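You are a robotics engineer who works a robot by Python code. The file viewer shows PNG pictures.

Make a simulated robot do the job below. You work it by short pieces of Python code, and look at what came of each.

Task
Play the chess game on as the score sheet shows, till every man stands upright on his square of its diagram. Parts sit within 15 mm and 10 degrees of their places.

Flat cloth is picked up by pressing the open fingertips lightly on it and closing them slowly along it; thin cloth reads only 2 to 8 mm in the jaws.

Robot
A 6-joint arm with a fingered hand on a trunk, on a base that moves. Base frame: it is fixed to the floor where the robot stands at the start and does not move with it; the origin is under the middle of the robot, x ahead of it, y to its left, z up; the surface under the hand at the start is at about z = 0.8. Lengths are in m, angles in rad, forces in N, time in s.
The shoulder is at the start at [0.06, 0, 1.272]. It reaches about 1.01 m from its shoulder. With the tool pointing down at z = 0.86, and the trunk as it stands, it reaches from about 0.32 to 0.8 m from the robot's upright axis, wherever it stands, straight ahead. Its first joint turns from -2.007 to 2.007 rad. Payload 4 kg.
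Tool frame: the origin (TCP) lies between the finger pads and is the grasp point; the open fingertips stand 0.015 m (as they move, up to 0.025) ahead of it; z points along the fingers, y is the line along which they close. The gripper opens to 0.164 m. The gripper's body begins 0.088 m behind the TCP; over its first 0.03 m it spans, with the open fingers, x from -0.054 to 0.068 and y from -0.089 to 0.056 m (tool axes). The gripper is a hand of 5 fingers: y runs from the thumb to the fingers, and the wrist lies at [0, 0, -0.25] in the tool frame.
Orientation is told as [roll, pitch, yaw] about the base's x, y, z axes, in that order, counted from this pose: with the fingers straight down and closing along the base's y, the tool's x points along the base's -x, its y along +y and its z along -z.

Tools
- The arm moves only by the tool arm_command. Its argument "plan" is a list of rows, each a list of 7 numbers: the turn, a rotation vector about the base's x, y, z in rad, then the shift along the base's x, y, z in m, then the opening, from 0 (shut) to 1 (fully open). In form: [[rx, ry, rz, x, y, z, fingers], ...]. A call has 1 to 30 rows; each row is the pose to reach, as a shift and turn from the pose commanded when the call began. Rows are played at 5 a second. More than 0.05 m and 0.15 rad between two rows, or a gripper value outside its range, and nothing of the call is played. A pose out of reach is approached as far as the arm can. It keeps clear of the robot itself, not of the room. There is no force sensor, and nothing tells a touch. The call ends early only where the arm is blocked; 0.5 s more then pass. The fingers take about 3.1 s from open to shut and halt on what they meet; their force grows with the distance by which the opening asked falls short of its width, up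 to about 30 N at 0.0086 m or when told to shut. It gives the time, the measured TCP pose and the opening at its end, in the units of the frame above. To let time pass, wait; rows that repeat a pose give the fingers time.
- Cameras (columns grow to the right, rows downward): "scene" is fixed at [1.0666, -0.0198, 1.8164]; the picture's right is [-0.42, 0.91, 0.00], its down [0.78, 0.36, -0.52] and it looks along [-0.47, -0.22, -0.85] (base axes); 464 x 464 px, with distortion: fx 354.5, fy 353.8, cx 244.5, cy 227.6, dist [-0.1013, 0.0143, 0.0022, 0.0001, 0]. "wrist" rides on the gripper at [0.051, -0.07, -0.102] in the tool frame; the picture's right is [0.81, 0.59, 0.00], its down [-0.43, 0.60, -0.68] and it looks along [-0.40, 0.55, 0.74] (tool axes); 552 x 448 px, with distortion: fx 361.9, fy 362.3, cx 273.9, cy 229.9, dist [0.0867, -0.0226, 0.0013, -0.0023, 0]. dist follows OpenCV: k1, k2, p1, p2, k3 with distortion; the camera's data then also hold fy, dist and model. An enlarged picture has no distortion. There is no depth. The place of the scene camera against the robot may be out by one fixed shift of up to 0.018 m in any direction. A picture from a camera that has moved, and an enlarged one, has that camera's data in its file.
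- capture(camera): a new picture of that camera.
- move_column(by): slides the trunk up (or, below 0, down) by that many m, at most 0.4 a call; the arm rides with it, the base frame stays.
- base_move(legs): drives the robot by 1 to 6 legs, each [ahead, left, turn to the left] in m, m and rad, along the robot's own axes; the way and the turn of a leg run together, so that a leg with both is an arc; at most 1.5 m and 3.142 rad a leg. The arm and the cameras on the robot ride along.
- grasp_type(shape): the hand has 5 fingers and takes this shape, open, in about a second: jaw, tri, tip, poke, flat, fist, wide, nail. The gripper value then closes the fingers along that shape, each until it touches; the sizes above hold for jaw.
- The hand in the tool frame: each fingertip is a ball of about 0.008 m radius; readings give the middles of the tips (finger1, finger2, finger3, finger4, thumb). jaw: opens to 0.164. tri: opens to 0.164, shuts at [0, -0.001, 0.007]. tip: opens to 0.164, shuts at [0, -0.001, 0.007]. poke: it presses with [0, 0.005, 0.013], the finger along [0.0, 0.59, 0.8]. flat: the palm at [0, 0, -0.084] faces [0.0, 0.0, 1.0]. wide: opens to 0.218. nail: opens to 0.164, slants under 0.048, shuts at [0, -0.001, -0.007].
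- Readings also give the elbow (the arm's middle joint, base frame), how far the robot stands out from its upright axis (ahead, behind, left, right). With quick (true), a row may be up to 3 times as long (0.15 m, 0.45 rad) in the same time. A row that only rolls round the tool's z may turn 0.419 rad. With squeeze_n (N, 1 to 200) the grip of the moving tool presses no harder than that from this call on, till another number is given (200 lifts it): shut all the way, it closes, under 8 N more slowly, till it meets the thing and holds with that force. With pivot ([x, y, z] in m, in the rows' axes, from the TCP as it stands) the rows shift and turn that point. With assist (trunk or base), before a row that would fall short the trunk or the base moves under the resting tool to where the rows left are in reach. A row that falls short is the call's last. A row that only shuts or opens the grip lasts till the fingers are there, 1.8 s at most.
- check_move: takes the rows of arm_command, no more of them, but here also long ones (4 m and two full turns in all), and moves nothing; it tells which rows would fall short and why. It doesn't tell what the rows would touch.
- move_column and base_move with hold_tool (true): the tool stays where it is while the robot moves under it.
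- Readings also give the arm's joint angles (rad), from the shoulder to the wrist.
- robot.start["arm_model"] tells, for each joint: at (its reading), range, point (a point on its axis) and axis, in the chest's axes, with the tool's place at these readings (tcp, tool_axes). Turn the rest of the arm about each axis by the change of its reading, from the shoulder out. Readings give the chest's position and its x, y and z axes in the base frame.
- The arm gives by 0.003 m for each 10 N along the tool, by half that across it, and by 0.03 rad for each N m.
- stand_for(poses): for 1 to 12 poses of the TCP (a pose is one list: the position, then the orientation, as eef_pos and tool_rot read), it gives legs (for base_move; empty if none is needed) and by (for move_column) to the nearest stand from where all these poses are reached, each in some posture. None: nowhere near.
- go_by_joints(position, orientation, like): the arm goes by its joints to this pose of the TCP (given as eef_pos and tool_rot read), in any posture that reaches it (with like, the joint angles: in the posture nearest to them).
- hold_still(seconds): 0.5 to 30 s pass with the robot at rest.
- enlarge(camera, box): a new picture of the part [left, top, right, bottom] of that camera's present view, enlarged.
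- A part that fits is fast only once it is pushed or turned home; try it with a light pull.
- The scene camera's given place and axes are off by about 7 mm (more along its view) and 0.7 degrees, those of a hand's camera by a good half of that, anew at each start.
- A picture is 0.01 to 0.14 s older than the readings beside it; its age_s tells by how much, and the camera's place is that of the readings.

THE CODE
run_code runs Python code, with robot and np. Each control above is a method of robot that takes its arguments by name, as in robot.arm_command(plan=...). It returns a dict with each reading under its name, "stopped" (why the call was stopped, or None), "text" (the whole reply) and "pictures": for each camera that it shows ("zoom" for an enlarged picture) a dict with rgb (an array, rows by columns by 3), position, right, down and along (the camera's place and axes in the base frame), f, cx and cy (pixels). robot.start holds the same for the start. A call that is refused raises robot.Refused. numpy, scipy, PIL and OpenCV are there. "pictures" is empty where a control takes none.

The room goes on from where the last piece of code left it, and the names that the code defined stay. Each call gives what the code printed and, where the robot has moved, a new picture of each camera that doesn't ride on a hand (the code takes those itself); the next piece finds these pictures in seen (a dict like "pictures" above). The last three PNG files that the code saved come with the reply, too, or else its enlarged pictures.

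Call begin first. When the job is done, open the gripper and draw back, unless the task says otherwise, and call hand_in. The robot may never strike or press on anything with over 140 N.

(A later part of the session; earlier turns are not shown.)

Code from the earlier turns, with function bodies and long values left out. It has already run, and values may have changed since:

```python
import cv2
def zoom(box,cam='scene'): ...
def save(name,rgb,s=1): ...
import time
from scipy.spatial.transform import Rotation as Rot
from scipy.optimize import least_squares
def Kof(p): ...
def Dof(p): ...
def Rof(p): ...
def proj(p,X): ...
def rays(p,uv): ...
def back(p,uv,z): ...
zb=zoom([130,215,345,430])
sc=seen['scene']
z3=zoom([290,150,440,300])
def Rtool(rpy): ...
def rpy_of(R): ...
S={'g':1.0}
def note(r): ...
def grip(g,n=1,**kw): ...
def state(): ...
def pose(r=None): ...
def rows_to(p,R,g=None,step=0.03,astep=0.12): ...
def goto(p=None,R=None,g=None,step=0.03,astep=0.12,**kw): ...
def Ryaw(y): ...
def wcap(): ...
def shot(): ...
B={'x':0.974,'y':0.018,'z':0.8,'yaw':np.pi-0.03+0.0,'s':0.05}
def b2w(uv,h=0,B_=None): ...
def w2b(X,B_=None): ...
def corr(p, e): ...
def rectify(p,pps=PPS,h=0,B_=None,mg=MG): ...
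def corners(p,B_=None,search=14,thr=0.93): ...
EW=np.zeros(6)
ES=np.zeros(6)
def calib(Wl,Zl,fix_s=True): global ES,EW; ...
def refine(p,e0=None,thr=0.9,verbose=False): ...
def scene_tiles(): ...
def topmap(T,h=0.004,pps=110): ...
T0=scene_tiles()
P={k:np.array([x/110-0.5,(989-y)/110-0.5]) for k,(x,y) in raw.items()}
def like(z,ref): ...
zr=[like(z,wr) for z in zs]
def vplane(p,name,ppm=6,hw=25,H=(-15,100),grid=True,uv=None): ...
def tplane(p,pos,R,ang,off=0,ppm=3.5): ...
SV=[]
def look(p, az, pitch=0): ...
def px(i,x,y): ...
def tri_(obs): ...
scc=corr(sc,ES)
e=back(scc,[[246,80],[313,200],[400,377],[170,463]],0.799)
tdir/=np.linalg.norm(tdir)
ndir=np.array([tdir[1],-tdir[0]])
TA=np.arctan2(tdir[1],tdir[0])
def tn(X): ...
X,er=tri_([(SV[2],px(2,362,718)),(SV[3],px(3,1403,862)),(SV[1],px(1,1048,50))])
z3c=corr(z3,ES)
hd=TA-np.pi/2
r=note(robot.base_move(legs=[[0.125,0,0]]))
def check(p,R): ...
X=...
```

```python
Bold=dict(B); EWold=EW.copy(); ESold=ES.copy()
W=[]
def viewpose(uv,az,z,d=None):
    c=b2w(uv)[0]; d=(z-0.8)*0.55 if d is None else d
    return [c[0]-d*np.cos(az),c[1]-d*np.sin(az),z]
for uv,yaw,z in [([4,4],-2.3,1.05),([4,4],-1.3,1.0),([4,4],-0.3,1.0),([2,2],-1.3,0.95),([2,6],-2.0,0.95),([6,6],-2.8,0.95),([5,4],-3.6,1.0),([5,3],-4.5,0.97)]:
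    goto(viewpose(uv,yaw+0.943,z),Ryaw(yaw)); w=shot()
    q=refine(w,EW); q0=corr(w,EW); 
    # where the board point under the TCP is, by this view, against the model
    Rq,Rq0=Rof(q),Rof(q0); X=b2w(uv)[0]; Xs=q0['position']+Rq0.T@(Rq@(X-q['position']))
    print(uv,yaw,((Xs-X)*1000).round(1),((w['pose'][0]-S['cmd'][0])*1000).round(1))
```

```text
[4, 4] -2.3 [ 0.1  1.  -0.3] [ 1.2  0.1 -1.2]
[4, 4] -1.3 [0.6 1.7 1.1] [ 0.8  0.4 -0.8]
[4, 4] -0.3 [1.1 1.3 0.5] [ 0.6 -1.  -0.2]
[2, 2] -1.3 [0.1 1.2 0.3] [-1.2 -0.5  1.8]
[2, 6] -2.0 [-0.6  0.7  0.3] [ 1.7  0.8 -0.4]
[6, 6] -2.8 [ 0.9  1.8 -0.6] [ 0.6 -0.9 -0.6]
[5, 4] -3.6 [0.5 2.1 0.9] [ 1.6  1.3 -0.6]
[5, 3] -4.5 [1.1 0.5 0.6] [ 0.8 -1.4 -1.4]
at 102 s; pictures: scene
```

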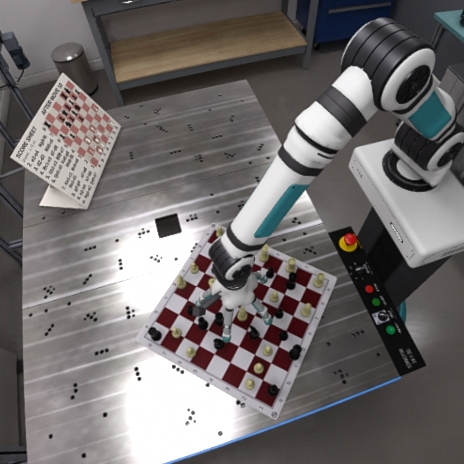

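```python
calib(W,[zb]+T0)
scc=corr(sc,ES); campos=scc['position']
def mapray(x,y,h):
    X=b2w([x/110-0.5,(989-y)/110-0.5],0.004)[0]; d=X-campos; t=(B['z']+h-campos[2])/d[2]; return w2b(campos+d*t)[0]
KO={}
for k,(x,y) in {'wN2':(789,358),'wN1':(507,20),'bN1':(250,516),'bN2':(420,608)}.items():
    d=mapray(x,y,0.040)-P[k]; KO[k]=np.arctan2(d[1],d[0]); print(k,np.degrees(KO[k]).round(0),(np.linalg.norm(d)*50).round(1))
PROF={'P':[(0,13.3),(8,13.3),(13,8.5),(22,5),(28,4.5),(29,7.5),(30,8),(31.5,7),(33,4),(35,5.7),(37,6.8),(39.5,7.2),(42,6.8),(45,4.7),(46.7,0.5)],
'B':[(0,15),(9,15),(14,10),(28,5.5),(36,5),(37.5,9),(38.5,9.5),(40,8),(42,7),(43.5,5.5),(47,8.5),(51,9.5),(55,9),(59,7),(63,3),(66,3.2),(68,0.5)],
'K':[(0,16),(10,16),(15,11),(26,7),(45,5.5),(47,10.5),(48,11),(52,8.5),(56,7),(62,8),(69,12.5),(71,12.5),(73,5),(80,5),(84,2)],
'Q':[(0,15.7),(10,15.7),(14,11),(35,6),(45,5.7),(46.5,10.5),(47.5,11),(52,8.5),(57,7),(63,8.5),(68,13),(71,13),(74,4),(79,2)],
'R':[(0,15),(9,15),(13,10.7),(27,7.8),(38,7.2),(41,9.5),(46,11.3),(56,11.3)],
'N':[(0,14.7),(9,14.7),(13,10)]}
KSPH=np.array([(2,16,8),(-4,16,8),(2,22,8),(-5,23,7.5),(0,29,7),(-6,30,6.5),(-3,36,6),(-7,37,5.5),(-2,43,6),(-7,44,5.5),(2,48,6),(-5,51,5.5),(7,45.5,5.2),(11,44,4.5),(15,42,4),(0,55,5)],float)
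def cloud(kind,ori=0):
    # surface points (mm) in board axes
    pr=np.array(PROF[kind],float); pts=[]
    hs=np.unique(np.r_[pr[:,0],np.arange(0,pr[-1,0],3.)]); a=np.linspace(0,2*np.pi,24,endpoint=False)
    for h in hs:
        r=np.interp(h,pr[:,0],pr[:,1]); pts.append(np.c_[r*np.cos(a),r*np.sin(a),h+0*a])
    if kind=='N':
        k=np.arange(60)+.5; ph=np.arccos(1-2*k/60); th=np.pi*(1+5**.5)*k; sp=np.c_[np.cos(th)*np.sin(ph),np.sin(th)*np.sin(ph),np.cos(ph)]
        for x,h,r in KSPH: pts.append(np.array([x*np.cos(ori),x*np.sin(ori),h])+r*sp)
    return np.vstack(pts)
from scipy.spatial import cKDTree
FANG=np.radians([-18,54,126,198,270])  # in tool axes
def fchain(rt,zt=7.):
    tip=np.array([rt,zt]); a=np.radians(np.interp(rt,[10,35,90],[40,35,0])); dip=tip+20*np.array([np.sin(a),-np.cos(a)])
    m=np.array([46,-87.]); d=np.linalg.norm(dip-m); u=(dip-m)/d; d=min(d,83.9); aa=(51**2-33**2+d*d)/(2*d); hh=np.sqrt(max(51**2-aa**2,0))
    pip=m+aa*u+hh*np.array([u[1],-u[0]]); return [tip,dip,pip,m]
def handsph(rt,shape):
    o=[]
    for i,an in enumerate(FANG):
        if shape!='jaw' and i in (0,3): ch=[np.array([118,-8.]),np.array([104,-24.]),np.array([81,-48.]),np.array([46,-87.])]
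        else: ch=fchain(rt)
        for (a,b,r0,r1) in zip(ch[:-1],ch[1:],[8.5,9.5,10],[9.5,10,10]):
            for s in np.linspace(0,1,6,endpoint=False):
                q=a+(b-a)*s; o.append([q[0]*np.cos(an),q[0]*np.sin(an),q[1],r0+(r1-r0)*s])
    o+= [[0,0,-114,30]]+[[35*np.cos(a),35*np.sin(a),-100,18] for a in FANG]+[[51,-70,-112,25]]
    return np.array(o)
def tree(Pd,skip,Kd):
    pts=[];lab=[]
    for k,uv in Pd.items():
        if k==skip: continue
        c=cloud(k[1],Kd.get(k,0))+np.r_[uv*50,0]; pts.append(c); lab+= [k]*len(c)
    return cKDTree(np.vstack(pts)),lab
def clear(tr,uv,hg,yaw,rt,shape,ups=(0,8,16,28,44)):
    hs=handsph(rt,shape); R=Ryaw(yaw-B['yaw']); X=hs[:,:3]@R.T+np.r_[np.array(uv)*50,hg+7]
    XX=np.vstack([X+[0,0,u] for u in ups]); rr=np.tile(hs[:,3],len(ups)); m=XX[:,2]-rr<110
    d,i=tr[0].query(XX[m],distance_upper_bound=45); d=np.minimum(d,45)-rr[m]; j=d.argmin()
    return d[j],(tr[1][i[j]] if i[j]<len(tr[1]) else None)
HG={'P':35,'B':45,'R':49,'Q':58,'K':58,'N':45}; RO={'P':21,'B':23,'R':25,'Q':26,'K':26,'N':22}
def sq(s): return np.array(['abcdefgh'.index(s[0])+.5,int(s[1])-.5])
def best(tr,uv,kind,shape,hg=None):
    ys=np.radians(np.arange(-270,90,3)); c=[clear(tr,uv,hg or HG[kind],y,RO[kind],shape) for y in (ys[:24] if shape=='jaw' else ys)]
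    j=int(np.argmax([x[0] for x in c])); return round(c[j][0],1),round(np.degrees(ys[j])),c[j][1]
seq=[('wP1','e4'),('wN2',[6.5,4.9]),('bN2','f6'),('wP4','d3'),('bB1',[1.5,7.4]),('bN1','c6'),('wB1','e3'),('bP3','d6'),('wN2','c3'),('wK',[2.8,3.7]),('bB1','e7'),('wQ','d2'),('bK','g8'),('bR1','f8'),('wK','c1'),('wR1','d1'),('bB2','e6'),('bP1',[0.6,3.5]),('wP3','g4'),('bP1','a6'),('wP2','h4'),('bP2','b5'),('wN1','e2'),('bQ','d7')]
def sim(seq,Pd=None):
    Pd=dict(Pd or P); Kd=dict(KO)
    for k,t in seq:
        uv=sq(t) if isinstance(t,str) else np.array(t,float); tr=tree(Pd,k,Kd); kind=k[1]
        gap=min((np.linalg.norm(uv-v)*50-PROF[kind][0][1]-PROF[n[1]][0][1],n) for n,v in Pd.items() if n!=k)
        print(k,t,'gap',round(gap[0]),gap[1],'| jaw',best(tr,Pd[k],kind,'jaw'),best(tr,uv,kind,'jaw'),'| tri',best(tr,Pd[k],kind,'tri'),best(tr,uv,kind,'tri'))
        Pd[k]=uv
        if kind=='N': Kd[k]=np.pi/2 if k[0]=='w' else -np.pi/2
t0=time.time(); sim(seq); print(time.time()-t0)
```

```text
{'x': np.float64(0.9768), 'y': np.float64(0.0133), 'z': np.float64(0.7975), 'yaw': np.float64(3.1088), 's': 0.05} [-0.002   0.0008  0.0018 -0.0011  0.0013  0.0001] [-0.0027  0.0135  0.0052  0.0065  0.0055  0.0019]
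[(28, 0.4), (23, 0.54), (23, 0.45), (12, 0.4), (7, 1.13), (9, 0.57), (17, 0.53), (16, 0.78), (36, 0.19), (19, 0.15), (20, 0.14), (18, 0.16), (20, 0.19)]
wN2 -43.0 19.1
wN1 42.0 15.1
bN1 -75.0 17.5
bN2 65.0 19.6
wP1 e4 gap 16 wB1 | jaw (np.float64(17.4), -252, 'wN1') (np.float64(7.0), -243, 'wB1') | tri (np.float64(22.7), 24, 'wK') (np.float64(13.1), -183, 'bPe5')
wN2 [6.5, 4.9] gap 36 wQ | jaw (np.float64(24.6), -210, 'bPf7') (np.float64(16.9), -234, 'wQ') | tri (np.float64(24.9), 84, 'wQ') (np.float64(21.0), -30, 'bPf7')
bN2 f6 gap 20 bPf7 | jaw (np.float64(18.0), -222, 'wB1') (np.float64(12.9), -246, 'wN2') | tri (np.float64(22.5), -141, 'wP1') (np.float64(15.7), -33, 'bPf7')
wP4 d3 gap 28 wB1 | jaw (np.float64(24.5), -261, 'wP3') (np.float64(14.8), -261, 'wB1') | tri (np.float64(29.1), -108, 'wP3') (np.float64(22.3), 66, 'wB1')
bB1 [1.5, 7.4] gap 25 wP3 | jaw (np.float64(8.9), -252, 'bR1') (np.float64(16.5), -237, 'bRa8') | tri (np.float64(19.2), -90, 'bR1') (np.float64(20.8), -174, 'wP3')
bN1 c6 gap 17 bR1 | jaw (np.float64(22.7), -246, 'bR1') (np.float64(6.8), -204, 'bR1') | tri (np.float64(31.7), 27, 'bR1') (np.float64(13.9), -114, 'bPc7')
wB1 e3 gap 9 bP2 | jaw (np.float64(13.4), -207, 'wP1') (np.float64(7.5), -201, 'bP2') | tri (np.float64(21.3), -12, 'wP4') (np.float64(10.4), -114, 'wP4')
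bP3 d6 gap 12 wK | jaw (np.float64(11.6), -252, 'bK') (np.float64(2.2), -246, 'wK') | tri (np.float64(17.6), -261, 'bP2') (np.float64(10.9), 24, 'bR1')
wN2 c3 gap 22 wP4 | jaw (np.float64(10.7), -243, 'wQ') (np.float64(15.6), -207, 'wP4') | tri (np.float64(21.0), -30, 'bPf7') (np.float64(17.9), 87, 'wP4')
wK [2.8, 3.7] gap 14 bR1 | jaw (np.float64(15.9), -210, 'bP3') (np.float64(8.0), -249, 'bR1') | tri (np.float64(22.7), -180, 'bN1') (np.float64(22.3), 69, 'wPb2')
bB1 e7 gap 19 bPf7 | jaw (np.float64(16.5), -237, 'bRa8') (np.float64(15.6), -204, 'bPf7') | tri (np.float64(20.8), -174, 'wP3') (np.float64(21.6), -33, 'wN1')
wQ d2 gap 21 wP4 | jaw (np.float64(31.2), -264, 'bP1') (np.float64(18.7), -246, 'wPc2') | tri (np.float64(35.0), -177, 'wR1') (np.float64(22.9), 54, 'wN2')
bK g8 gap 20 bPg7 | jaw (np.float64(28.1), -201, 'wQ') (np.float64(20.9), -216, 'bPg7') | tri (np.float64(26.2), -132, 'wQ') (np.float64(31.2), -258, 'wP2')
bR1 f8 gap 19 bK | jaw (np.float64(1.9), -216, 'bN1') (np.float64(6.7), -201, 'bK') | tri (np.float64(12.8), 87, 'wK') (np.float64(19.9), -150, 'bPf7')
wK c1 gap 18 wPc2 | jaw (np.float64(21.8), -237, 'wN2') (np.float64(15.3), -240, 'wQ') | tri (np.float64(26.4), -153, 'wN2') (np.float64(24.3), -90, 'wP4')
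wR1 d1 gap 19 wK | jaw (np.float64(9.5), -210, 'bQ') (np.float64(0.3), -246, 'wK') | tri (np.float64(23.6), -186, 'bQ') (np.float64(6.2), 33, 'wQ')
bB2 e6 gap 20 bB1 | jaw (np.float64(22.7), -255, 'wPb2') (np.float64(8.4), -258, 'bN2') | tri (np.float64(27.7), -57, 'wPb2') (np.float64(9.8), -180, 'bPe5')
bP1 [0.6, 3.5] gap 72 wPa2 | jaw (np.float64(18.8), -219, 'bQ') (np.float64(35.0), -270, None) | tri (np.float64(23.7), -81, 'bQ') (np.float64(35.0), -159, None)
wP3 g4 gap 47 wPf3 | jaw (np.float64(14.9), -219, 'bRa8') (np.float64(25.2), -210, 'bQ') | tri (np.float64(26.7), 87, 'bRa8') (np.float64(25.2), -135, 'bQ')
bP1 a6 gap 68 bRa8 | jaw (np.float64(35.0), -270, None) (np.float64(35.0), -264, None) | tri (np.float64(35.0), -159, None) (np.float64(35.0), -252, None)
wP2 h4 gap 23 wP3 | jaw (np.float64(16.0), -237, 'bPh7') (np.float64(14.9), -237, 'wP3') | tri (np.float64(16.0), -237, 'bPh7') (np.float64(21.2), -192, 'bQ')
bP2 b5 gap 43 bN1 | jaw (np.float64(1.9), -237, 'wQ') (np.float64(22.8), -231, 'bP1') | tri (np.float64(7.4), -84, 'wBf1') (np.float64(22.0), -156, 'bPe5')
wN1 e2 gap 20 wQ | jaw (np.float64(34.0), -258, 'bR1') (np.float64(4.0), -240, 'wQ') | tri (np.float64(34.0), 30, 'bR1') (np.float64(8.5), -189, 'wB1')
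bQ d7 gap 19 bB1 | jaw (np.float64(34.5), -261, 'wPf3') (np.float64(14.4), -201, 'bPc7') | tri (np.float64(35.0), -258, None) (np.float64(18.9), -156, 'bP3')
14.786127805709839
at 102 s; pictures: none, as the robot has not moved
```

```python
def tiltview(uv,yaw,z,pitch):
    az=yaw+0.943; Rr=Rot.from_rotvec(-pitch*np.array([-np.sin(az),np.cos(az),0])).as_matrix()@Ryaw(yaw)
    c=b2w(uv)[0]; d=(z-0.8)*np.tan(0.55+pitch); goto([c[0]-d*np.cos(az),c[1]-d*np.sin(az),z],Rr); return shot()
goto(S['cmd'][0]+[0,0,0.06])
tiltview([4,4],-3.4,1.03,-0.5); tiltview([4,4],-2.4,1.03,-0.5); tiltview([4,4],-1.7,1.03,-0.55); tiltview([3,4],-1.7,1.0,0.35); tiltview([4,4],-0.6,1.03,-0.45); tiltview([4,4],-0.4,1.0,0.3)
goto(viewpose([4,4],0,1.05),Ryaw(-0.9))
calib(W,[zb]+T0); calib(W,[zb]+T0)
```

```text
OFF 0.05378765548056413 0.2148925119307127 time_s: 111.3
eef_pos: [0.671, -0.0498, 1.0069]
tool_rot: [0.109, -0.08, -1.704]
grip_width: 0.1637
shape: jaw
fingertips: [[0.0861, -0.0277, 0.006], [0.0525, 0.073, 0.0059], [-0.0531, 0.0734, 0.0058], [-0.0855, -0.0287, 0.0066], [-0.0002, -0.0905, 0.0065]]
joint angles: [-0.344, 0.182, 0.0, 2.557, -0.143, 0.278, -0.204]
elbow: [0.4695, 0.0637, 1.6126]
out of reach, approached as far as the arm can: row 7 (row 7: joint 3 at its end (1 is at the shoulder); short by 0.025 m and 0.105 rad)
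joints allow a turn about the tool's z of: [3.142, -2.793]
trunk travel left (down, up): [-0.8, 0.19]
robot x, y, heading: [0.3396, 0.1482, -0.813]
stands out: [0.474, 0.336, 0.308, 0.32]
chest position: [0.3419, 0.1507, 1.2726]
chest axes: [[0.688, -0.7257, -0.0009], [0.7257, 0.688, -0.0012], [0.0015, 0.0001, 1.0]]
Traceback (most recent call last):
  File "code21", line 5, in <module>
    tiltview([4,4],-3.4,1.03,-0.5); tiltview([4,4],-2.4,1.03,-0.5); tiltview([4,4],-1.7,1.03,-0.55); tiltview([3,4],-1.7,1.0,0.35); tiltview([4,4],-0.6,1.03,-0.45); tiltview([4,4],-0.4,1.0,0.3)
                                                                                                     ~~~~~~~~^^^^^^^^^^^^^^^^^^^^^
  File "code21", line 3, in tiltview
    c=b2w(uv)[0]; d=(z-0.8)*np.tan(0.55+pitch); goto([c[0]-d*np.cos(az),c[1]-d*np.sin(az),z],Rr); return shot()
                                                ~~~~^^^^^^^^^^^^^^^^^^^^^^^^^^^^^^^^^^^^^^^^^^^^
  File "code7", line 25, in goto
    print('OFF',e,ea,r['text']); S['cmd']=(pm,Rm); raise RuntimeError('move fell short')
                                                   ^^^^^^^^^^^^^^^^^^^^^^^^^^^^^^^^^^^^^
RuntimeError: move fell short
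at 111 s; pictures: scene
```

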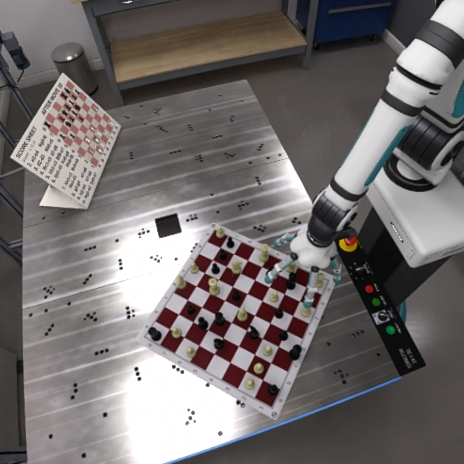

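```python
tiltview([4,4],-0.6,1.03,-0.45); tiltview([2,5],-0.6,1.0,0.25)
goto(viewpose([4,4],0,1.05),Ryaw(-0.9))
calib(W,[zb]+T0); calib(W,[zb]+T0)
print(((pose()[0]-S['cmd'][0])*1000).round(1), S['r']['tool_rot'])
```

```text
{'x': np.float64(0.9764), 'y': np.float64(0.0135), 'z': np.float64(0.8017), 'yaw': np.float64(3.1112), 's': 0.05} [-0.     -0.0002  0.0043 -0.0011  0.0036 -0.0031] [-0.0028  0.0147  0.0072  0.007   0.0034 -0.0015]
[(28, 0.25), (23, 0.88), (23, 0.7), (12, 0.3), (7, 1.06), (9, 0.77), (17, 0.6), (16, 0.65), (30, 0.81), (32, 0.5), (30, 1.03), (29, 0.87), (20, 0.68), (36, 0.19), (19, 0.15), (20, 0.14), (18, 0.16), (20, 0.19)]
{'x': np.float64(0.9764), 'y': np.float64(0.0135), 'z': np.float64(0.8017), 'yaw': np.float64(3.1112), 's': 0.05} [-0.     -0.0002  0.0042 -0.0011  0.0037 -0.0031] [-0.0028  0.0147  0.0072  0.007   0.0034 -0.0015]
[(28, 0.25), (23, 0.88), (23, 0.69), (12, 0.3), (7, 1.08), (9, 0.78), (17, 0.59), (16, 0.65), (31, 0.79), (30, 0.47), (30, 1.04), (29, 0.87), (20, 0.68), (36, 0.19), (19, 0.15), (20, 0.14), (18, 0.16), (20, 0.19)]
[-0.8 -1.1  0.6] [0.002, -0.002, -0.904]
at 117 s; pictures: scene
```

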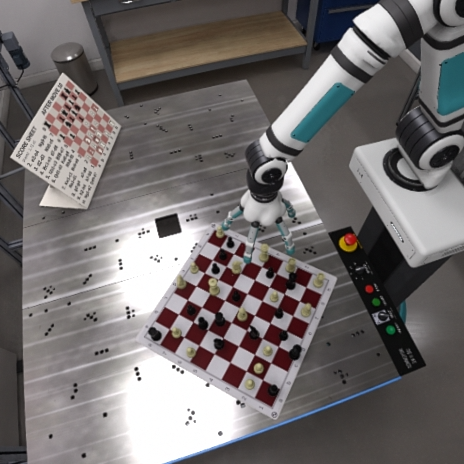

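```python
Cw=[corners(corr(w,EW),thr=0.9) for w in W]
def res2(x):
    b=dict(x=x[0],y=x[1],z=x[2],yaw=x[3],s=0.05); ew=x[4:10]; o=[]
    for i,(w,c) in enumerate(zip(W,Cw)):
        n=x[10+6*i:16+6*i]
        o.append((proj(corr(corr(w,ew),n),b2w(c[:,:2],0,b))-c[:,2:]).ravel()/0.15); o.append(n/np.array([.0025]*3+[.0006]*3))
    return np.concatenate(o+[ew/np.array([.007]*3+[.003]*3)])
s=least_squares(res2,np.r_[B['x'],B['y'],B['z'],B['yaw'],EW,np.zeros(6*len(W))],loss='soft_l1',x_scale=0.001)
cov=np.linalg.inv(s.jac.T@s.jac); print(s.x[:10].round(4),np.sqrt(np.diag(cov))[:10].round(4)); print(s.x[10:].reshape(-1,6).std(0).round(4))
B.update(x=s.x[0],y=s.x[1],z=s.x[2],yaw=s.x[3]); EW=s.x[4:10].copy()
cz=[corners(corr(z,ES),thr=0.9) for z in [zb]+T0]
f=lambda e: np.concatenate([(proj(corr(z,e),b2w(c[:,:2]))-c[:,2:]).ravel()/0.15 for z,c in zip([zb]+T0,cz)]+[e/0.012])
s=least_squares(f,ES,loss='soft_l1',x_scale=0.001); ES=s.x; print(ES.round(4),np.sqrt(np.mean(s.fun**2)))
robot.grasp_type(shape='tri'); r=grip(0.16,3); print(r['fingertips'],r['grip_width'])
def wz(box=[174,130,374,330]): return zoom(box,'wrist')
def drawtips(im,q,s=1):
    pos,R=pose()
    for t in S['r']['fingertips']:
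        X=pos+R@np.array(t); d=(X-q['position'])@q['along']
        if d<0.02: continue
        c=proj(q,X)[0]; cv2.circle(im,(int(c[0]*s),int(c[1]*s)),int(s*q['f']*0.008/d),(255,255,0),1)
z=corr(wz(),EW); im=cv2.resize(z['rgb'],None,fx=1.6,fy=1.6); drawtips(im,z,1.6); save('a.png',im)
```

```text
[ 9.767e-01  1.250e-02  8.021e-01  3.108e+00  2.100e-03  1.700e-03
  1.400e-03 -9.000e-04  3.200e-03 -3.500e-03] [0.0005 0.0005 0.001  0.002  0.0009 0.0014 0.0017 0.0004 0.0006 0.0008]
[0.0013 0.0013 0.0009 0.0005 0.0004 0.0007]
[-0.0035  0.0143  0.004   0.0072  0.0036 -0.0018] 1.1437253391396263
[[0.1108, -0.036, -0.009], [0.0132, 0.0175, 0.0068], [-0.0125, 0.0169, 0.006], [-0.1131, -0.036, -0.0106], [-0.0006, -0.0206, 0.0071]] 0.0274
at 121 s; pictures: scene, a.png
```

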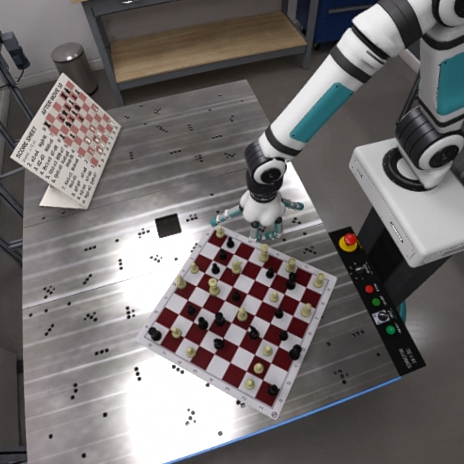

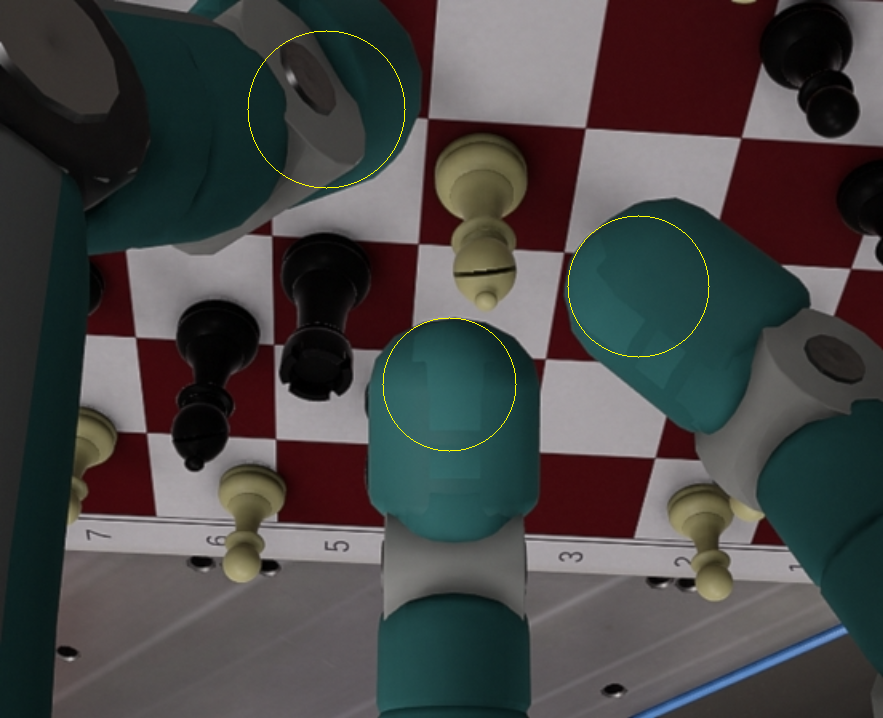

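```python
HT=0.165
def gof(rt): return float(np.clip((rt-8)/82,0,1))
def yawrange(uv):
    X=b2w(uv)[0]; x,y,h=S['r']['robot x, y, heading']; j1=-(np.arctan2(X[1]-y,X[0]-x)-h); return -5.39-j1+0.2,0.61-j1-0.2
YS=np.radians(np.arange(-340,60,3))
def cvec(tr,uv,hg,rt,shape):
    lo,hi=yawrange(uv); return np.array([clear(tr,uv,hg,y,rt,shape)[0] if lo<y<hi else -99 for y in YS])
def plan(k,t,shape='tri',hg=None,cap=15):
    uv=sq(t) if isinstance(t,str) else np.array(t,float); kind=k[1]; hg=hg or HG[kind]; tr=tree(P,k,KO)
    c1=cvec(tr,P[k],hg,RO[kind],shape); c2=cvec(tr,uv,hg,RO[kind],shape); y0=S.get('yaw',-0.9)
    sc_=np.minimum(c1,cap)[:,None]+np.minimum(c2,cap)[None,:]+0.05*(c1[:,None]+c2[None,:])-0.7*abs(YS[:,None]-YS[None,:])-0.3*abs(YS[:,None]-y0)
    i,j=np.unravel_index(sc_.argmax(),sc_.shape)
    M=dict(k=k,uv=uv,y1=YS[i],y2=YS[j],hg=hg,shape=shape,rt=RO[kind])
    print(k,t,'pick',round(np.degrees(YS[i])),np.round(c1[i],1),clear(tr,P[k],hg,YS[i],RO[kind],shape)[1],'place',round(np.degrees(YS[j])),np.round(c2[j],1),clear(tr,uv,hg,YS[j],RO[kind],shape)[1])
    return M
def at(uv,h,yaw,fine=False,step=0.03,**kw):
    X=b2w(uv,h)[0]; off=S.get('off',np.zeros(3)); S['yaw']=yaw
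    goto(X-off,Ryaw(yaw),step=step,**kw)
    if fine:
        for it in range(2):
            e=pose()[0]-X
            if np.linalg.norm(e)<0.0009: break
            off=off+0.8*e; S['off']=off; goto(X-off,Ryaw(yaw))
    return (pose()[0]-X)*1000
def turn_to(uv,h,yaw):
    # long turns in pieces, so that the way round is the meant one
    y0=S.get('yaw',-0.9); n=int(np.ceil(abs(yaw-y0)/2.6)) or 1; u0=w2b(S['cmd'][0])[0]
    for i in range(1,n+1): at(u0+(np.array(uv)-u0)*i/n,h,y0+(yaw-y0)*i/n,step=0.04,astep=0.14)
def outline(im,q,kind,uv,h0=0,s=1,col=(0,255,0),ori=0):
    pr=PROF[kind]; a=np.linspace(0,2*np.pi,40); m=np.zeros(im.shape[:2],np.uint8); rings=[]
    for h,r in pr:
        X=b2w(np.array(uv)+np.c_[np.cos(a),np.sin(a)]*r/50,h0+h/1000); rings.append(proj(q,X)*s+(s-1)/2)
    for r0,r1 in zip(rings[:-1],rings[1:]): cv2.fillConvexPoly(m,cv2.convexHull(np.round(np.vstack([r0,r1])*8).astype(np.int32)),255,shift=3)
    if kind=='N':
        for x,h,r in KSPH:
            X=b2w(np.array(uv)+x/50*np.array([np.cos(ori),np.sin(ori)]),h0+h/1000)[0]; c=proj(q,X)[0]*s
            cv2.circle(m,(int(c[0]),int(c[1])),int(s*q['f']*r/1000/((X-q['position'])@q['along'])),255,-1)
    if col is not None:
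        cs,_=cv2.findContours(m,cv2.RETR_EXTERNAL,cv2.CHAIN_APPROX_NONE); cv2.drawContours(im,cs,-1,col,1)
    return m
def snap(k,uv=None,h0=0,box=[164,50,384,290],label='',ori=None):
    z=corr(wz(box),EW); im=(255*(z['rgb']/255.)**0.7).astype(np.uint8).copy()
    outline(im,z,k[1],P[k] if uv is None else uv,h0,ori=KO.get(k,0) if ori is None else ori)
    for i in range(9):
        for j in range(9):
            X=b2w([i,j])[0]
            if (X-z['position'])@z['along']>0.05:
                c=proj(z,X)[0]
                if 0<c[0]<im.shape[1] and 0<c[1]<im.shape[0]: cv2.circle(im,(int(round(c[0])),int(round(c[1]))),2,(0,128,255),-1)
    cv2.putText(im,label,(5,18),0,0.6,(255,255,0),2); S['z']=z
    return im
def hover(M):
    k=M['k']; h=S['cmd'][0][2]-B['z']
    if h<HT-0.003: at(w2b(S['cmd'][0]+S.get('off',0))[0],HT,S['yaw'])
    if S['r']['shape']!=M['shape']:
        at(w2b(S['cmd'][0])[0],HT+0.02,S['yaw']); note(robot.grasp_type(shape=M['shape'])); S['g']=1
    S['g']=gof(M['rt']); turn_to(P[k],HT,M['y1'])
    if abs(S['r']['grip_width']-0.164*S['g'])>0.004: grip(S['g'],2)
    top=(PROF[k[1]][-1][0] if k[1]!='N' else 60)/1000
    return at(P[k],top+0.022,M['y1'],fine=True)
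S['yaw']=-0.9
M=plan('wP1','e4'); print(hover(M)); save('a.png',snap('wP1',box=[144,20,404,290]),1.5)
```

```text
wP1 e4 pick -211 15.7 bPg7 place -184 12.6 bPe5
[0.54858849 0.83147445 0.56090108]
at 129 s; pictures: scene, a.png
```

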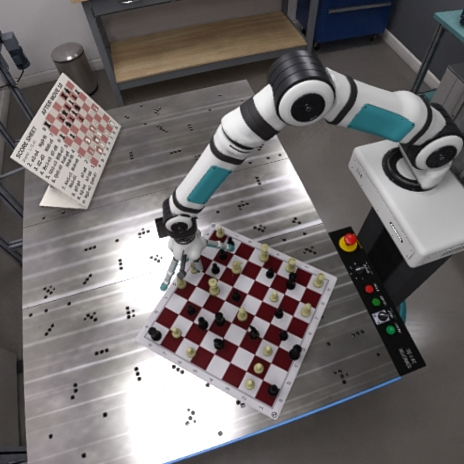

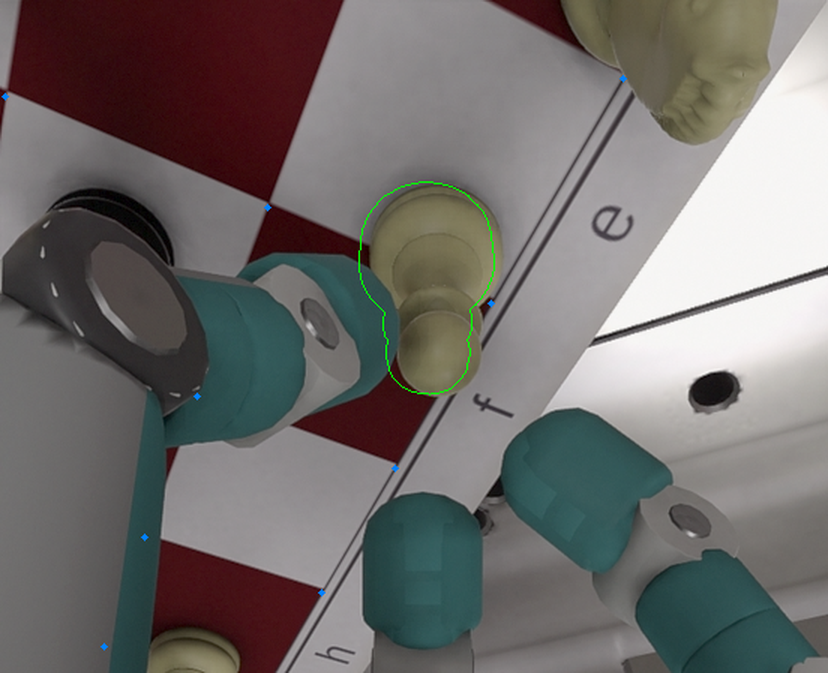

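```python
from scipy.optimize import minimize
def handmask(q):
    pos,R=pose(); m=np.zeros(q['rgb'].shape[:2],np.uint8); t=np.array(S['r']['fingertips'])*1000
    for an,tp in zip(FANG,t):
        rt=np.hypot(tp[0],tp[1])
        ch=[np.array([118,-8.]),np.array([104,-24.]),np.array([81,-48.]),np.array([46,-87.])] if rt>100 else fchain(rt)
        for a,b in zip(ch[:-1],ch[1:]):
            for s in np.linspace(0,1,8):
                c=a+(b-a)*s; X=pos+R@np.array([c[0]*np.cos(an),c[0]*np.sin(an),c[1]])/1000; d=(X-q['position'])@q['along']
                if d>0.02:
                    u=proj(q,X)[0]
                    if abs(u).max()<5000: cv2.circle(m,(int(u[0]),int(u[1])),int(q['f']*0.012/d),255,-1)
    return m>0
def wmap(q,color):
    a=cv2.GaussianBlur(q['rgb'].astype('f'),(0,0),0.7); R_,G_,B_=a[...,0],a[...,1],a[...,2]
    if color=='w': w=np.clip(((G_-B_)/(G_+10)-0.10)/0.05,-1,1)*(R_>0.85*G_)-1.0*(R_<=0.85*G_)
    else: w=np.minimum(np.clip((55-G_)/15,-1,1),np.clip((13-(R_-G_))/6,-1,1))
    return w
def fit_piece(views,k,uv0,hand=False,h0=0,rng=0.1,others=None):
    kind=k[1]; Wm=[]
    for q in views:
        w=wmap(q,k[0])
        if hand: w=w*~handmask(q)
        if others:
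            own=outline(q['rgb'],q,kind,uv0,h0,col=None,ori=KO.get(k,0))>0
            for n,v in others.items():
                if n!=k and np.linalg.norm(v-uv0)<2.2:
                    mm=cv2.dilate(outline(q['rgb'],q,n[1],v,col=None,ori=KO.get(n,0)),np.ones((5,5),np.uint8))>0; w=w*~mm
        Wm.append(w)
    def f(uv):
        return -sum((w*(outline(q['rgb'],q,kind,uv,h0,col=None,ori=KO.get(k,0))>0)).sum() for q,w in zip(views,Wm))
    uv=np.array(uv0,float); fb=f(uv)
    for st in [rng/2,rng/4,0.012,0.005]:
        for it in range(6):
            c=[(f(uv+st*np.array(d)),d) for d in [(1,0),(-1,0),(0,1),(0,-1),(.7,.7),(-.7,.7),(.7,-.7),(-.7,-.7)]]; v,d=min(c)
            if v>=fb: break
            fb=v; uv=uv+st*np.array(d)
    area=sum((outline(q['rgb'],q,kind,uv,h0,col=None,ori=KO.get(k,0))>0).sum() for q in views)
    return uv,-fb/max(area,1)
t0=time.time()
u,sc_=fit_piece([S['z']],'wP1',P['wP1'],hand=True); print(u,(u-P['wP1'])*50,sc_,time.time()-t0)
T0r=[refine(t,ES) for t in T0]
def tile_for(T,uv): return T[(1 if uv[0]>4 else 0)+(2 if uv[1]>4 else 0)]
Pf={}
for k in P:
    u,s_=fit_piece([tile_for(T0r,P[k])],k,P[k],others=P); Pf[k]=u; print(k,((u-P[k])*50).round(1),round(s_,2),end='; ')
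print(time.time()-t0)
```

```text
[4.87621818 7.67376364] [-0.28  1.87] 0.8159562227924749 0.2829594612121582
bRa8 [-0.4  0.8] 0.87; wN1 [0.6 1.5] 0.9; wP1 [1.1 2. ] 0.92; wP2 [0.9 2.2] 0.95; wP3 [-0.2  1.5] 0.96; bPc7 [-0.4  0.7] 0.82; bPf7 [-0.2  1. ] 0.77; bPg7 [1.  0.8] 0.76; bPh7 [0.9 1.5] 0.76; wK [0.2 1.1] 0.97; wN2 [0.2 0.4] 0.94; bB1 [0.  0.4] 0.8; wP4 [0.1 0.4] 0.92; bR1 [0.6 0.9] 0.9; bPe5 [1.  0.5] 0.77; wQ [ 1.1 -0.2] 0.9; bN1 [0.9 0. ] 0.92; wB1 [0.  0.9] 0.98; bP1 [1.6 0.2] 0.73; bN2 [0.3 0.9] 0.84; wPf3 [1.2 0.9] 0.84; wR1 [0.9 0.6] 0.88; bQ [1.5 1.1] 0.75; bP2 [0.7 0.4] 0.76; wPa2 [0.  0.8] 0.86; wPb2 [-0.2  0.1] 1.0; wPc2 [0.2 0.4] 0.87; bP3 [0.6 0. ] 0.81; bB2 [-0.2 -0.7] 0.83; bK [-1.1  0.5] 0.82; wBf1 [1.9 0.6] 0.88; wRh1 [1.7 0.7] 0.91; 7.754027605056763
at 129 s; pictures: none, as the robot has not moved
```

```python
P.update(Pf)
u,_=fit_piece([S['z']],'wP1',P['wP1'],hand=True); P['wP1']=(u+P['wP1'])/2
def down(M):
    k=M['k']; top=(PROF[k[1]][-1][0] if k[1]!='N' else 60)/1000
    at(P[k],top+0.018,M['y1'],fine=True)
    return at(P[k],(M['hg']+7)/1000,M['y1'],step=0.01,fine=True)
def tips():
    t=np.array(S['r']['fingertips'])*1000; t=t if S['r']['shape']=='jaw' else t[[1,2,4]]
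    return [(round(float(np.hypot(a[0],a[1])),1),round(float(a[2]),1)) for a in t]
print(down(M),tips()); i1=snap('wP1',label='open')
r=grip(0.0,1,squeeze_n=4); print(r['time_s'],r['grip_width'],tips())
r=grip(0.0,3); print(r['time_s'],r['grip_width'],tips()); i2=snap('wP1',label='shut')
print(r['text'])
save('a.png',np.hstack([i1,i2]),1.4)
```

```text
[-0.06889195  2.25885281  1.36090108] [(21.9, 6.8), (21.0, 6.0), (20.6, 7.1)]
132.8 0.009 [(12.7, 7.6), (12.7, 6.7), (12.2, 6.8)]
133.6 0.0089 [(12.7, 7.6), (13.8, 5.8), (12.2, 6.8)]
time_s: 133.6
eef_pos: [0.7194, -0.3606, 0.8455]
tool_rot: [0.002, -0.004, 2.598]
grip_width: 0.0089
shape: tri
fingertips: [[0.107, -0.0345, -0.0055], [0.0072, 0.0105, 0.0076], [-0.0078, 0.0114, 0.0058], [-0.1015, -0.0339, -0.0027], [0.0, -0.0122, 0.0068]]
joint angles: [0.133, 1.045, 0.0, 1.524, -0.005, 0.574, 1.173]
elbow: [0.5753, -0.1584, 1.4143]
joints allow a turn about the tool's z of: [1.745, -4.189]
trunk travel left (down, up): [-0.8, 0.19]
robot x, y, heading: [0.3396, 0.1482, -0.813]
stands out: [0.74, 0.336, 0.308, 0.32]
chest position: [0.3427, 0.1485, 1.2719]
chest axes: [[0.688, -0.7257, -0.0021], [0.7257, 0.688, -0.0005], [0.0018, -0.0012, 1.0]]
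at 134 s; pictures: scene, a.png
```

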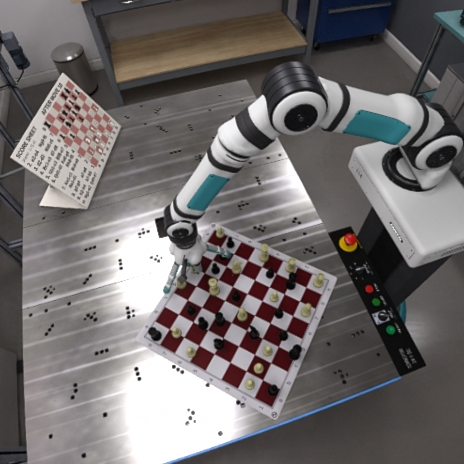

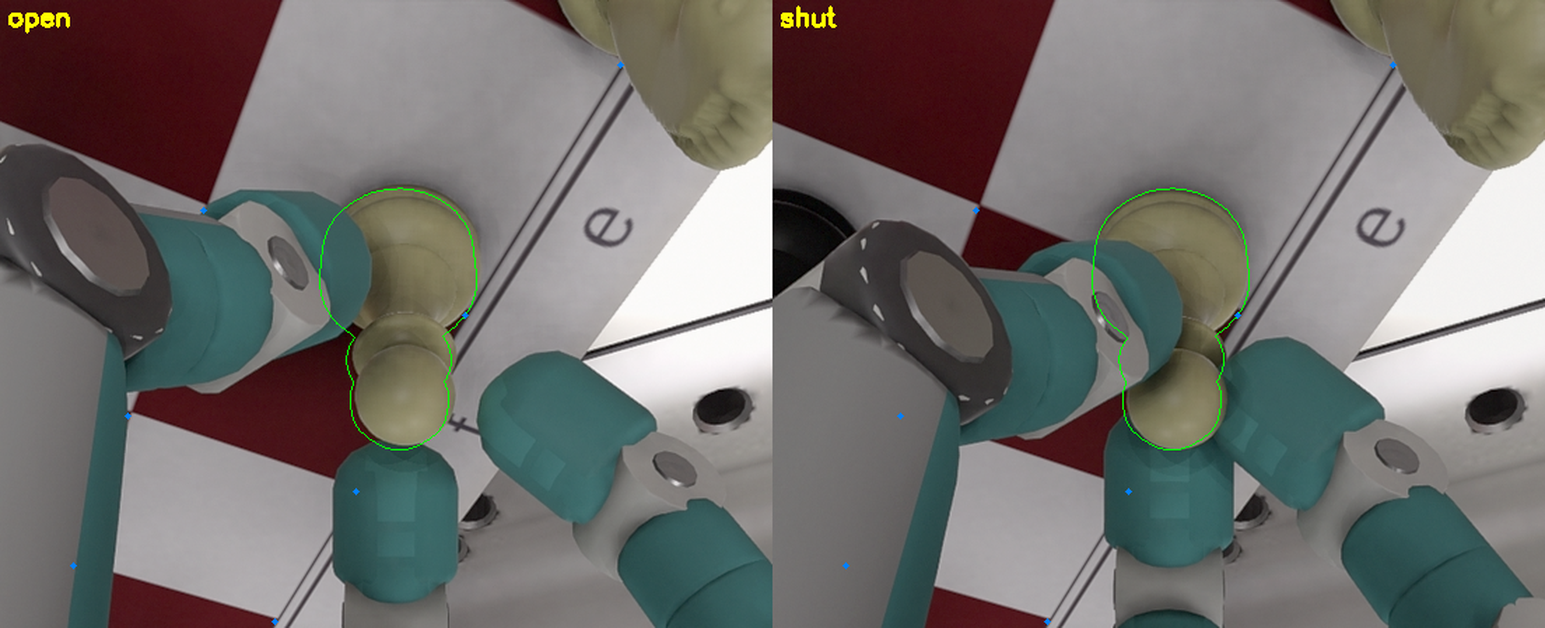

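```python
def handsph(rt,shape):
    o=[]
    for i,an in enumerate(FANG):
        if shape!='jaw' and i in (0,3): chs=[[np.array([119,-11.]),np.array([105,-26.]),np.array([82,-49.]),np.array([46,-87.])],[np.array([106,-2.]),np.array([96,-19.]),np.array([77,-46.]),np.array([46,-87.])]]
        else: chs=[fchain(rt)]
        for ch in chs:
            for (a,b,r0,r1) in zip(ch[:-1],ch[1:],[9.5,10,10],[10,10,10]):
                for s in np.linspace(0,1,5,endpoint=False):
                    q=a+(b-a)*s; o.append([q[0]*np.cos(an),q[0]*np.sin(an),q[1],r0+(r1-r0)*s])
    o+= [[0,0,-114,30]]+[[35*np.cos(a),35*np.sin(a),-100,18] for a in FANG]+[[51,-70,-112,25]]
    return np.array(o)
pg,Rg=pose(); M['hgrasp']=pg[2]-B['z']; M['rel']=Rg.T@(b2w(P['wP1'])[0]-pg); print(M['rel']*1000)
def held_snap(M,label=''):
    pos,R=pose(); X=pos+R@M['rel']; ori=KO.get(M['k'],0)+S['yaw']-M['y1']
    return snap(M['k'],w2b(X)[0],X[2]-B['z'],label=label,ori=ori)
goto(S['cmd'][0]+[0,0,0.016],step=0.008); i1=held_snap(M,'lifted'); print(tips())
goto(S['cmd'][0]+[0,0,HT-0.058],step=0.025)
turn_to(M['uv'],HT,M['y2']); print(at(M['uv'],M['hgrasp']+0.02,M['y2'],step=0.025)); i2=held_snap(M,'above'); print(tips())
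save('a.png',np.hstack([i1,i2]),1.4)
```

```text
[ 1.40070548  1.8109059  43.35935365]
[(12.7, 7.6), (13.8, 5.8), (12.2, 6.8)]
[1.82072586 1.47135335 0.9       ]
[(12.7, 7.6), (12.3, 7.2), (12.2, 6.8)]
at 139 s; pictures: scene, a.png
```

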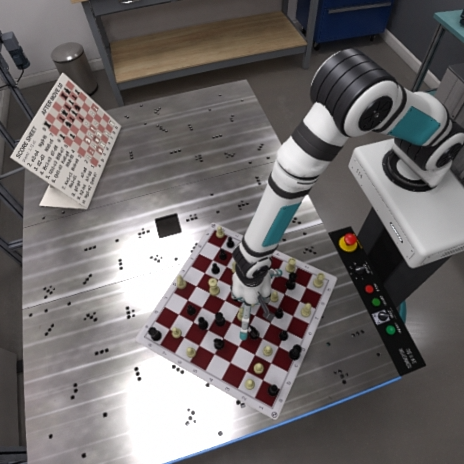

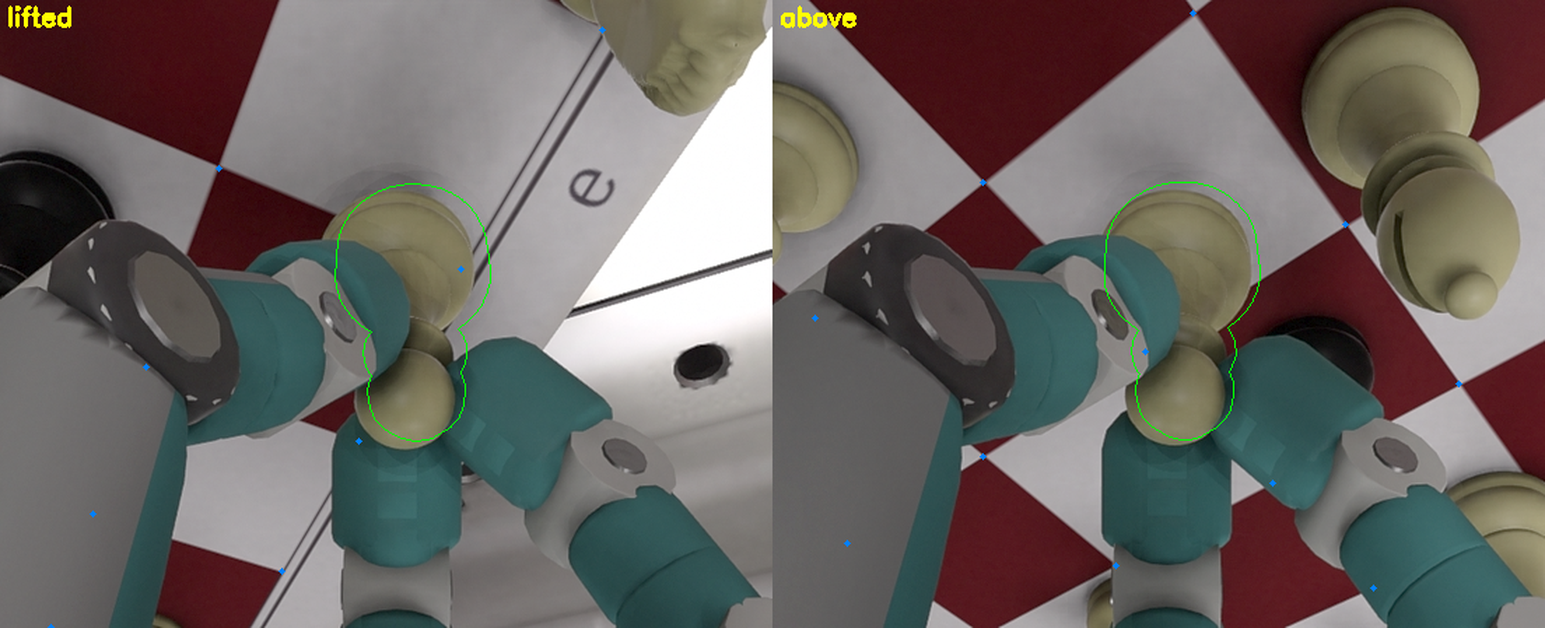

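```python
def settle(): return note(robot.hold_still(seconds=0.5))
def at(uv,h,yaw,fine=False,step=0.03,**kw):
    X=b2w(uv,h)[0]; off=S.get('off',np.zeros(3)); S['yaw']=yaw
    goto(X-off,Ryaw(yaw),step=step,**kw)
    if fine:
        settle(); e=pose()[0]-X
        if np.linalg.norm(e)>0.0012:
            off=off+0.7*e; S['off']=off; goto(X-off,Ryaw(yaw)); settle()
    return ((pose()[0]-X)*1000).round(1)
a=pose()[0]; settle(); print((pose()[0]-a)*1000, S['off']*1000)
M['rel'][:2]=0
print(at(M['uv'],M['hgrasp']+0.008,M['y2'],step=0.01,fine=True), S['off']*1000)
print(at(M['uv'],M['hgrasp']-0.0005,M['y2'],step=0.003)); settle(); print(pose()[0]-b2w(M['uv'],M['hgrasp'])[0],tips())
i1=snap('wP1',M['uv'],label='down')
def release(M):
    g0=S['r']['grip_width']/0.164; g1=gof(M['rt']); S['g']=g1
    return note(robot.arm_command(plan=[[0,0,0,0,0,0,float(g)] for g in (g0+0.025,g0+0.05,g1,g1) if g<=g1+1e-9] ))
release(M); print(tips()); i2=snap('wP1',M['uv'],label='open')
P['wP1']=M['uv'].copy()
at(M['uv'],0.075,M['y2'],step=0.012); i3=snap('wP1',label='up',box=[164,0,384,240])
print(fit_piece([S['z']],'wP1',P['wP1'],hand=True))
save('a.png',np.hstack([i1,i2,i3]),1.1)
```

```text
[0.  0.1 0.2] [-1.60759909 -1.24839414 -0.87639567]
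[1.3 0.6 0.1] [-0.82309099 -0.14844679 -0.17639567]
[0.1 0.1 1. ]
[0.00022073 0.00027135 0.0004    ] [(14.2, 7.5), (13.6, 7.3), (12.0, 7.2)]
[(21.1, 7.0), (21.3, 6.9), (21.5, 6.5)]
(array([4.5 , 3.55]), np.float64(0.8031106469169663))
at 147 s; pictures: scene, a.png
```

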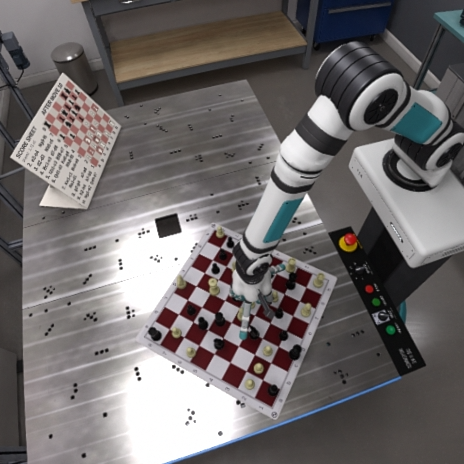

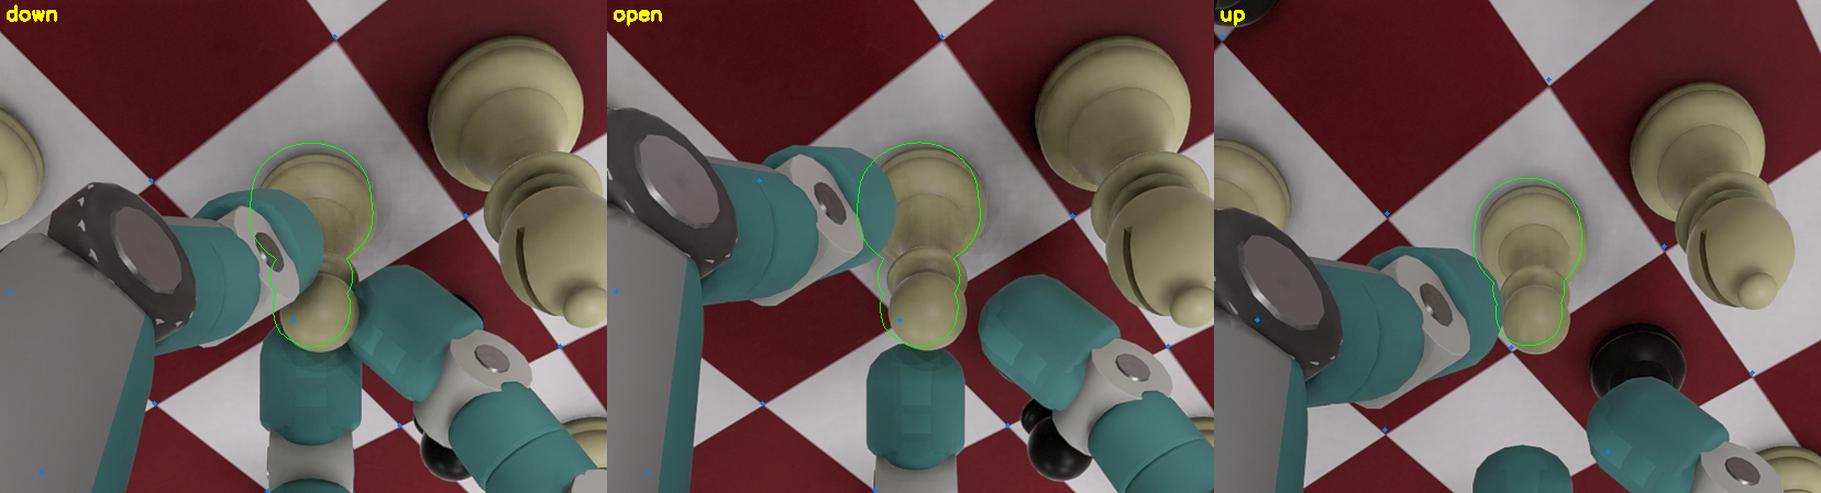

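```python
P['wP1']=np.array([4.5,3.54])
at(P['wP1'],HT,S['yaw'])
Wr=[refine(w,EW) for w in W]
def fit_ori(k,views):
    Wm=[]
    for q in views:
        c=proj(q,b2w(P[k],0.04))[0]; 
        if not(15<c[0]<q['rgb'].shape[1]-15 and 15<c[1]<q['rgb'].shape[0]-15): continue
        if q['f']<400 and not (150<c[0]<420 and c[1]<300): continue
        w=wmap(q,k[0])
        for n,v in Pf.items():
            if n!=k and np.linalg.norm(v-P[k])<3: w=w*~(outline(q['rgb'],q,n[1],v,col=None,ori=KO.get(n,0))>0)
        Wm.append((q,w))
    os_=KO[k]+np.radians(np.arange(-30,31,4)); sc_=[sum((w*(outline(q['rgb'],q,'N',P[k],col=None,ori=o)>0)).sum() for q,w in Wm) for o in os_]
    j=int(np.argmax(sc_)); a=np.polyfit(os_[max(j-3,0):j+4],sc_[max(j-3,0):j+4],2); return -a[1]/2/a[0],len(Wm)
ims=[]
for k in KO:
    o,n=fit_ori(k,Wr+[tile_for(T0r,P[k])]+zr); print(k,np.degrees(KO[k]).round(),np.degrees(o).round(),n); KO[k]=o
    q=tile_for(T0r,P[k]); im=cv2.resize((255*(q['rgb']/255.)**0.6).astype(np.uint8),None,fx=4,fy=4,interpolation=cv2.INTER_CUBIC); outline(im,q,'N',P[k],s=4,ori=o); c=(proj(q,b2w(P[k],0.03))[0]*4).astype(int)
    im=np.pad(im,((200,200),(200,200),(0,0))); ims.append(im[c[1]+50:c[1]+350,c[0]+50:c[0]+350])
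save('a.png',np.hstack(ims),1.2)
def planN(k,t,ori=None,hg=44,rt=22,cap=13):
    uv=sq(t) if isinstance(t,str) else np.array(t,float); tr=tree(P,k,KO); lo1,hi1=yawrange(P[k]); lo2,hi2=yawrange(uv); opts=[]
    for n in range(-4,2):
        y1=KO[k]+B['yaw']+n*np.pi
        if not lo1<y1<hi1: continue
        c1=clear(tr,P[k],hg,y1,rt,'tri')
        for y2 in YS:
            if not lo2<y2<hi2: continue
            o2=KO[k]+y2-y1; dv=0 if ori is None else abs((o2-ori+np.pi)%(2*np.pi)-np.pi)
            c2=clear(tr,uv,hg,y2,rt,'tri')
            opts.append((min(c1[0],cap)+min(c2[0],cap)+0.03*(c1[0]+c2[0])-8*dv-0.5*abs(y2-y1)-0.2*abs(y1-S['yaw']),y1,y2,o2,c1,c2))
    _,y1,y2,o2,c1,c2=max(opts); print(k,t,'pick',round(np.degrees(y1)),c1,'place',round(np.degrees(y2)),c2,'heading',round(np.degrees(o2)))
    return dict(k=k,uv=uv,y1=y1,y2=y2,hg=hg,shape='tri',rt=rt,o2=o2)
M=planN('wN2',[6.5,4.9]); M=planN('wN2',[1.0,2.9],np.pi/2)
```

```text
wN2 -43.0 -49.0 9
wN1 42.0 8.0 3
bN1 -75.0 -80.0 13
bN2 65.0 68.0 13
wN2 [6.5, 4.9] pick -231 (np.float64(-0.654801883993402), 'bP1') place -298 (np.float64(13.341983367087515), 'bPg7') heading -116
wN2 [1.0, 2.9] pick -231 (np.float64(-0.654801883993402), 'bP1') place -85 (np.float64(16.31653231275143), 'bB1') heading 97
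at 148 s; pictures: scene, a.png
```

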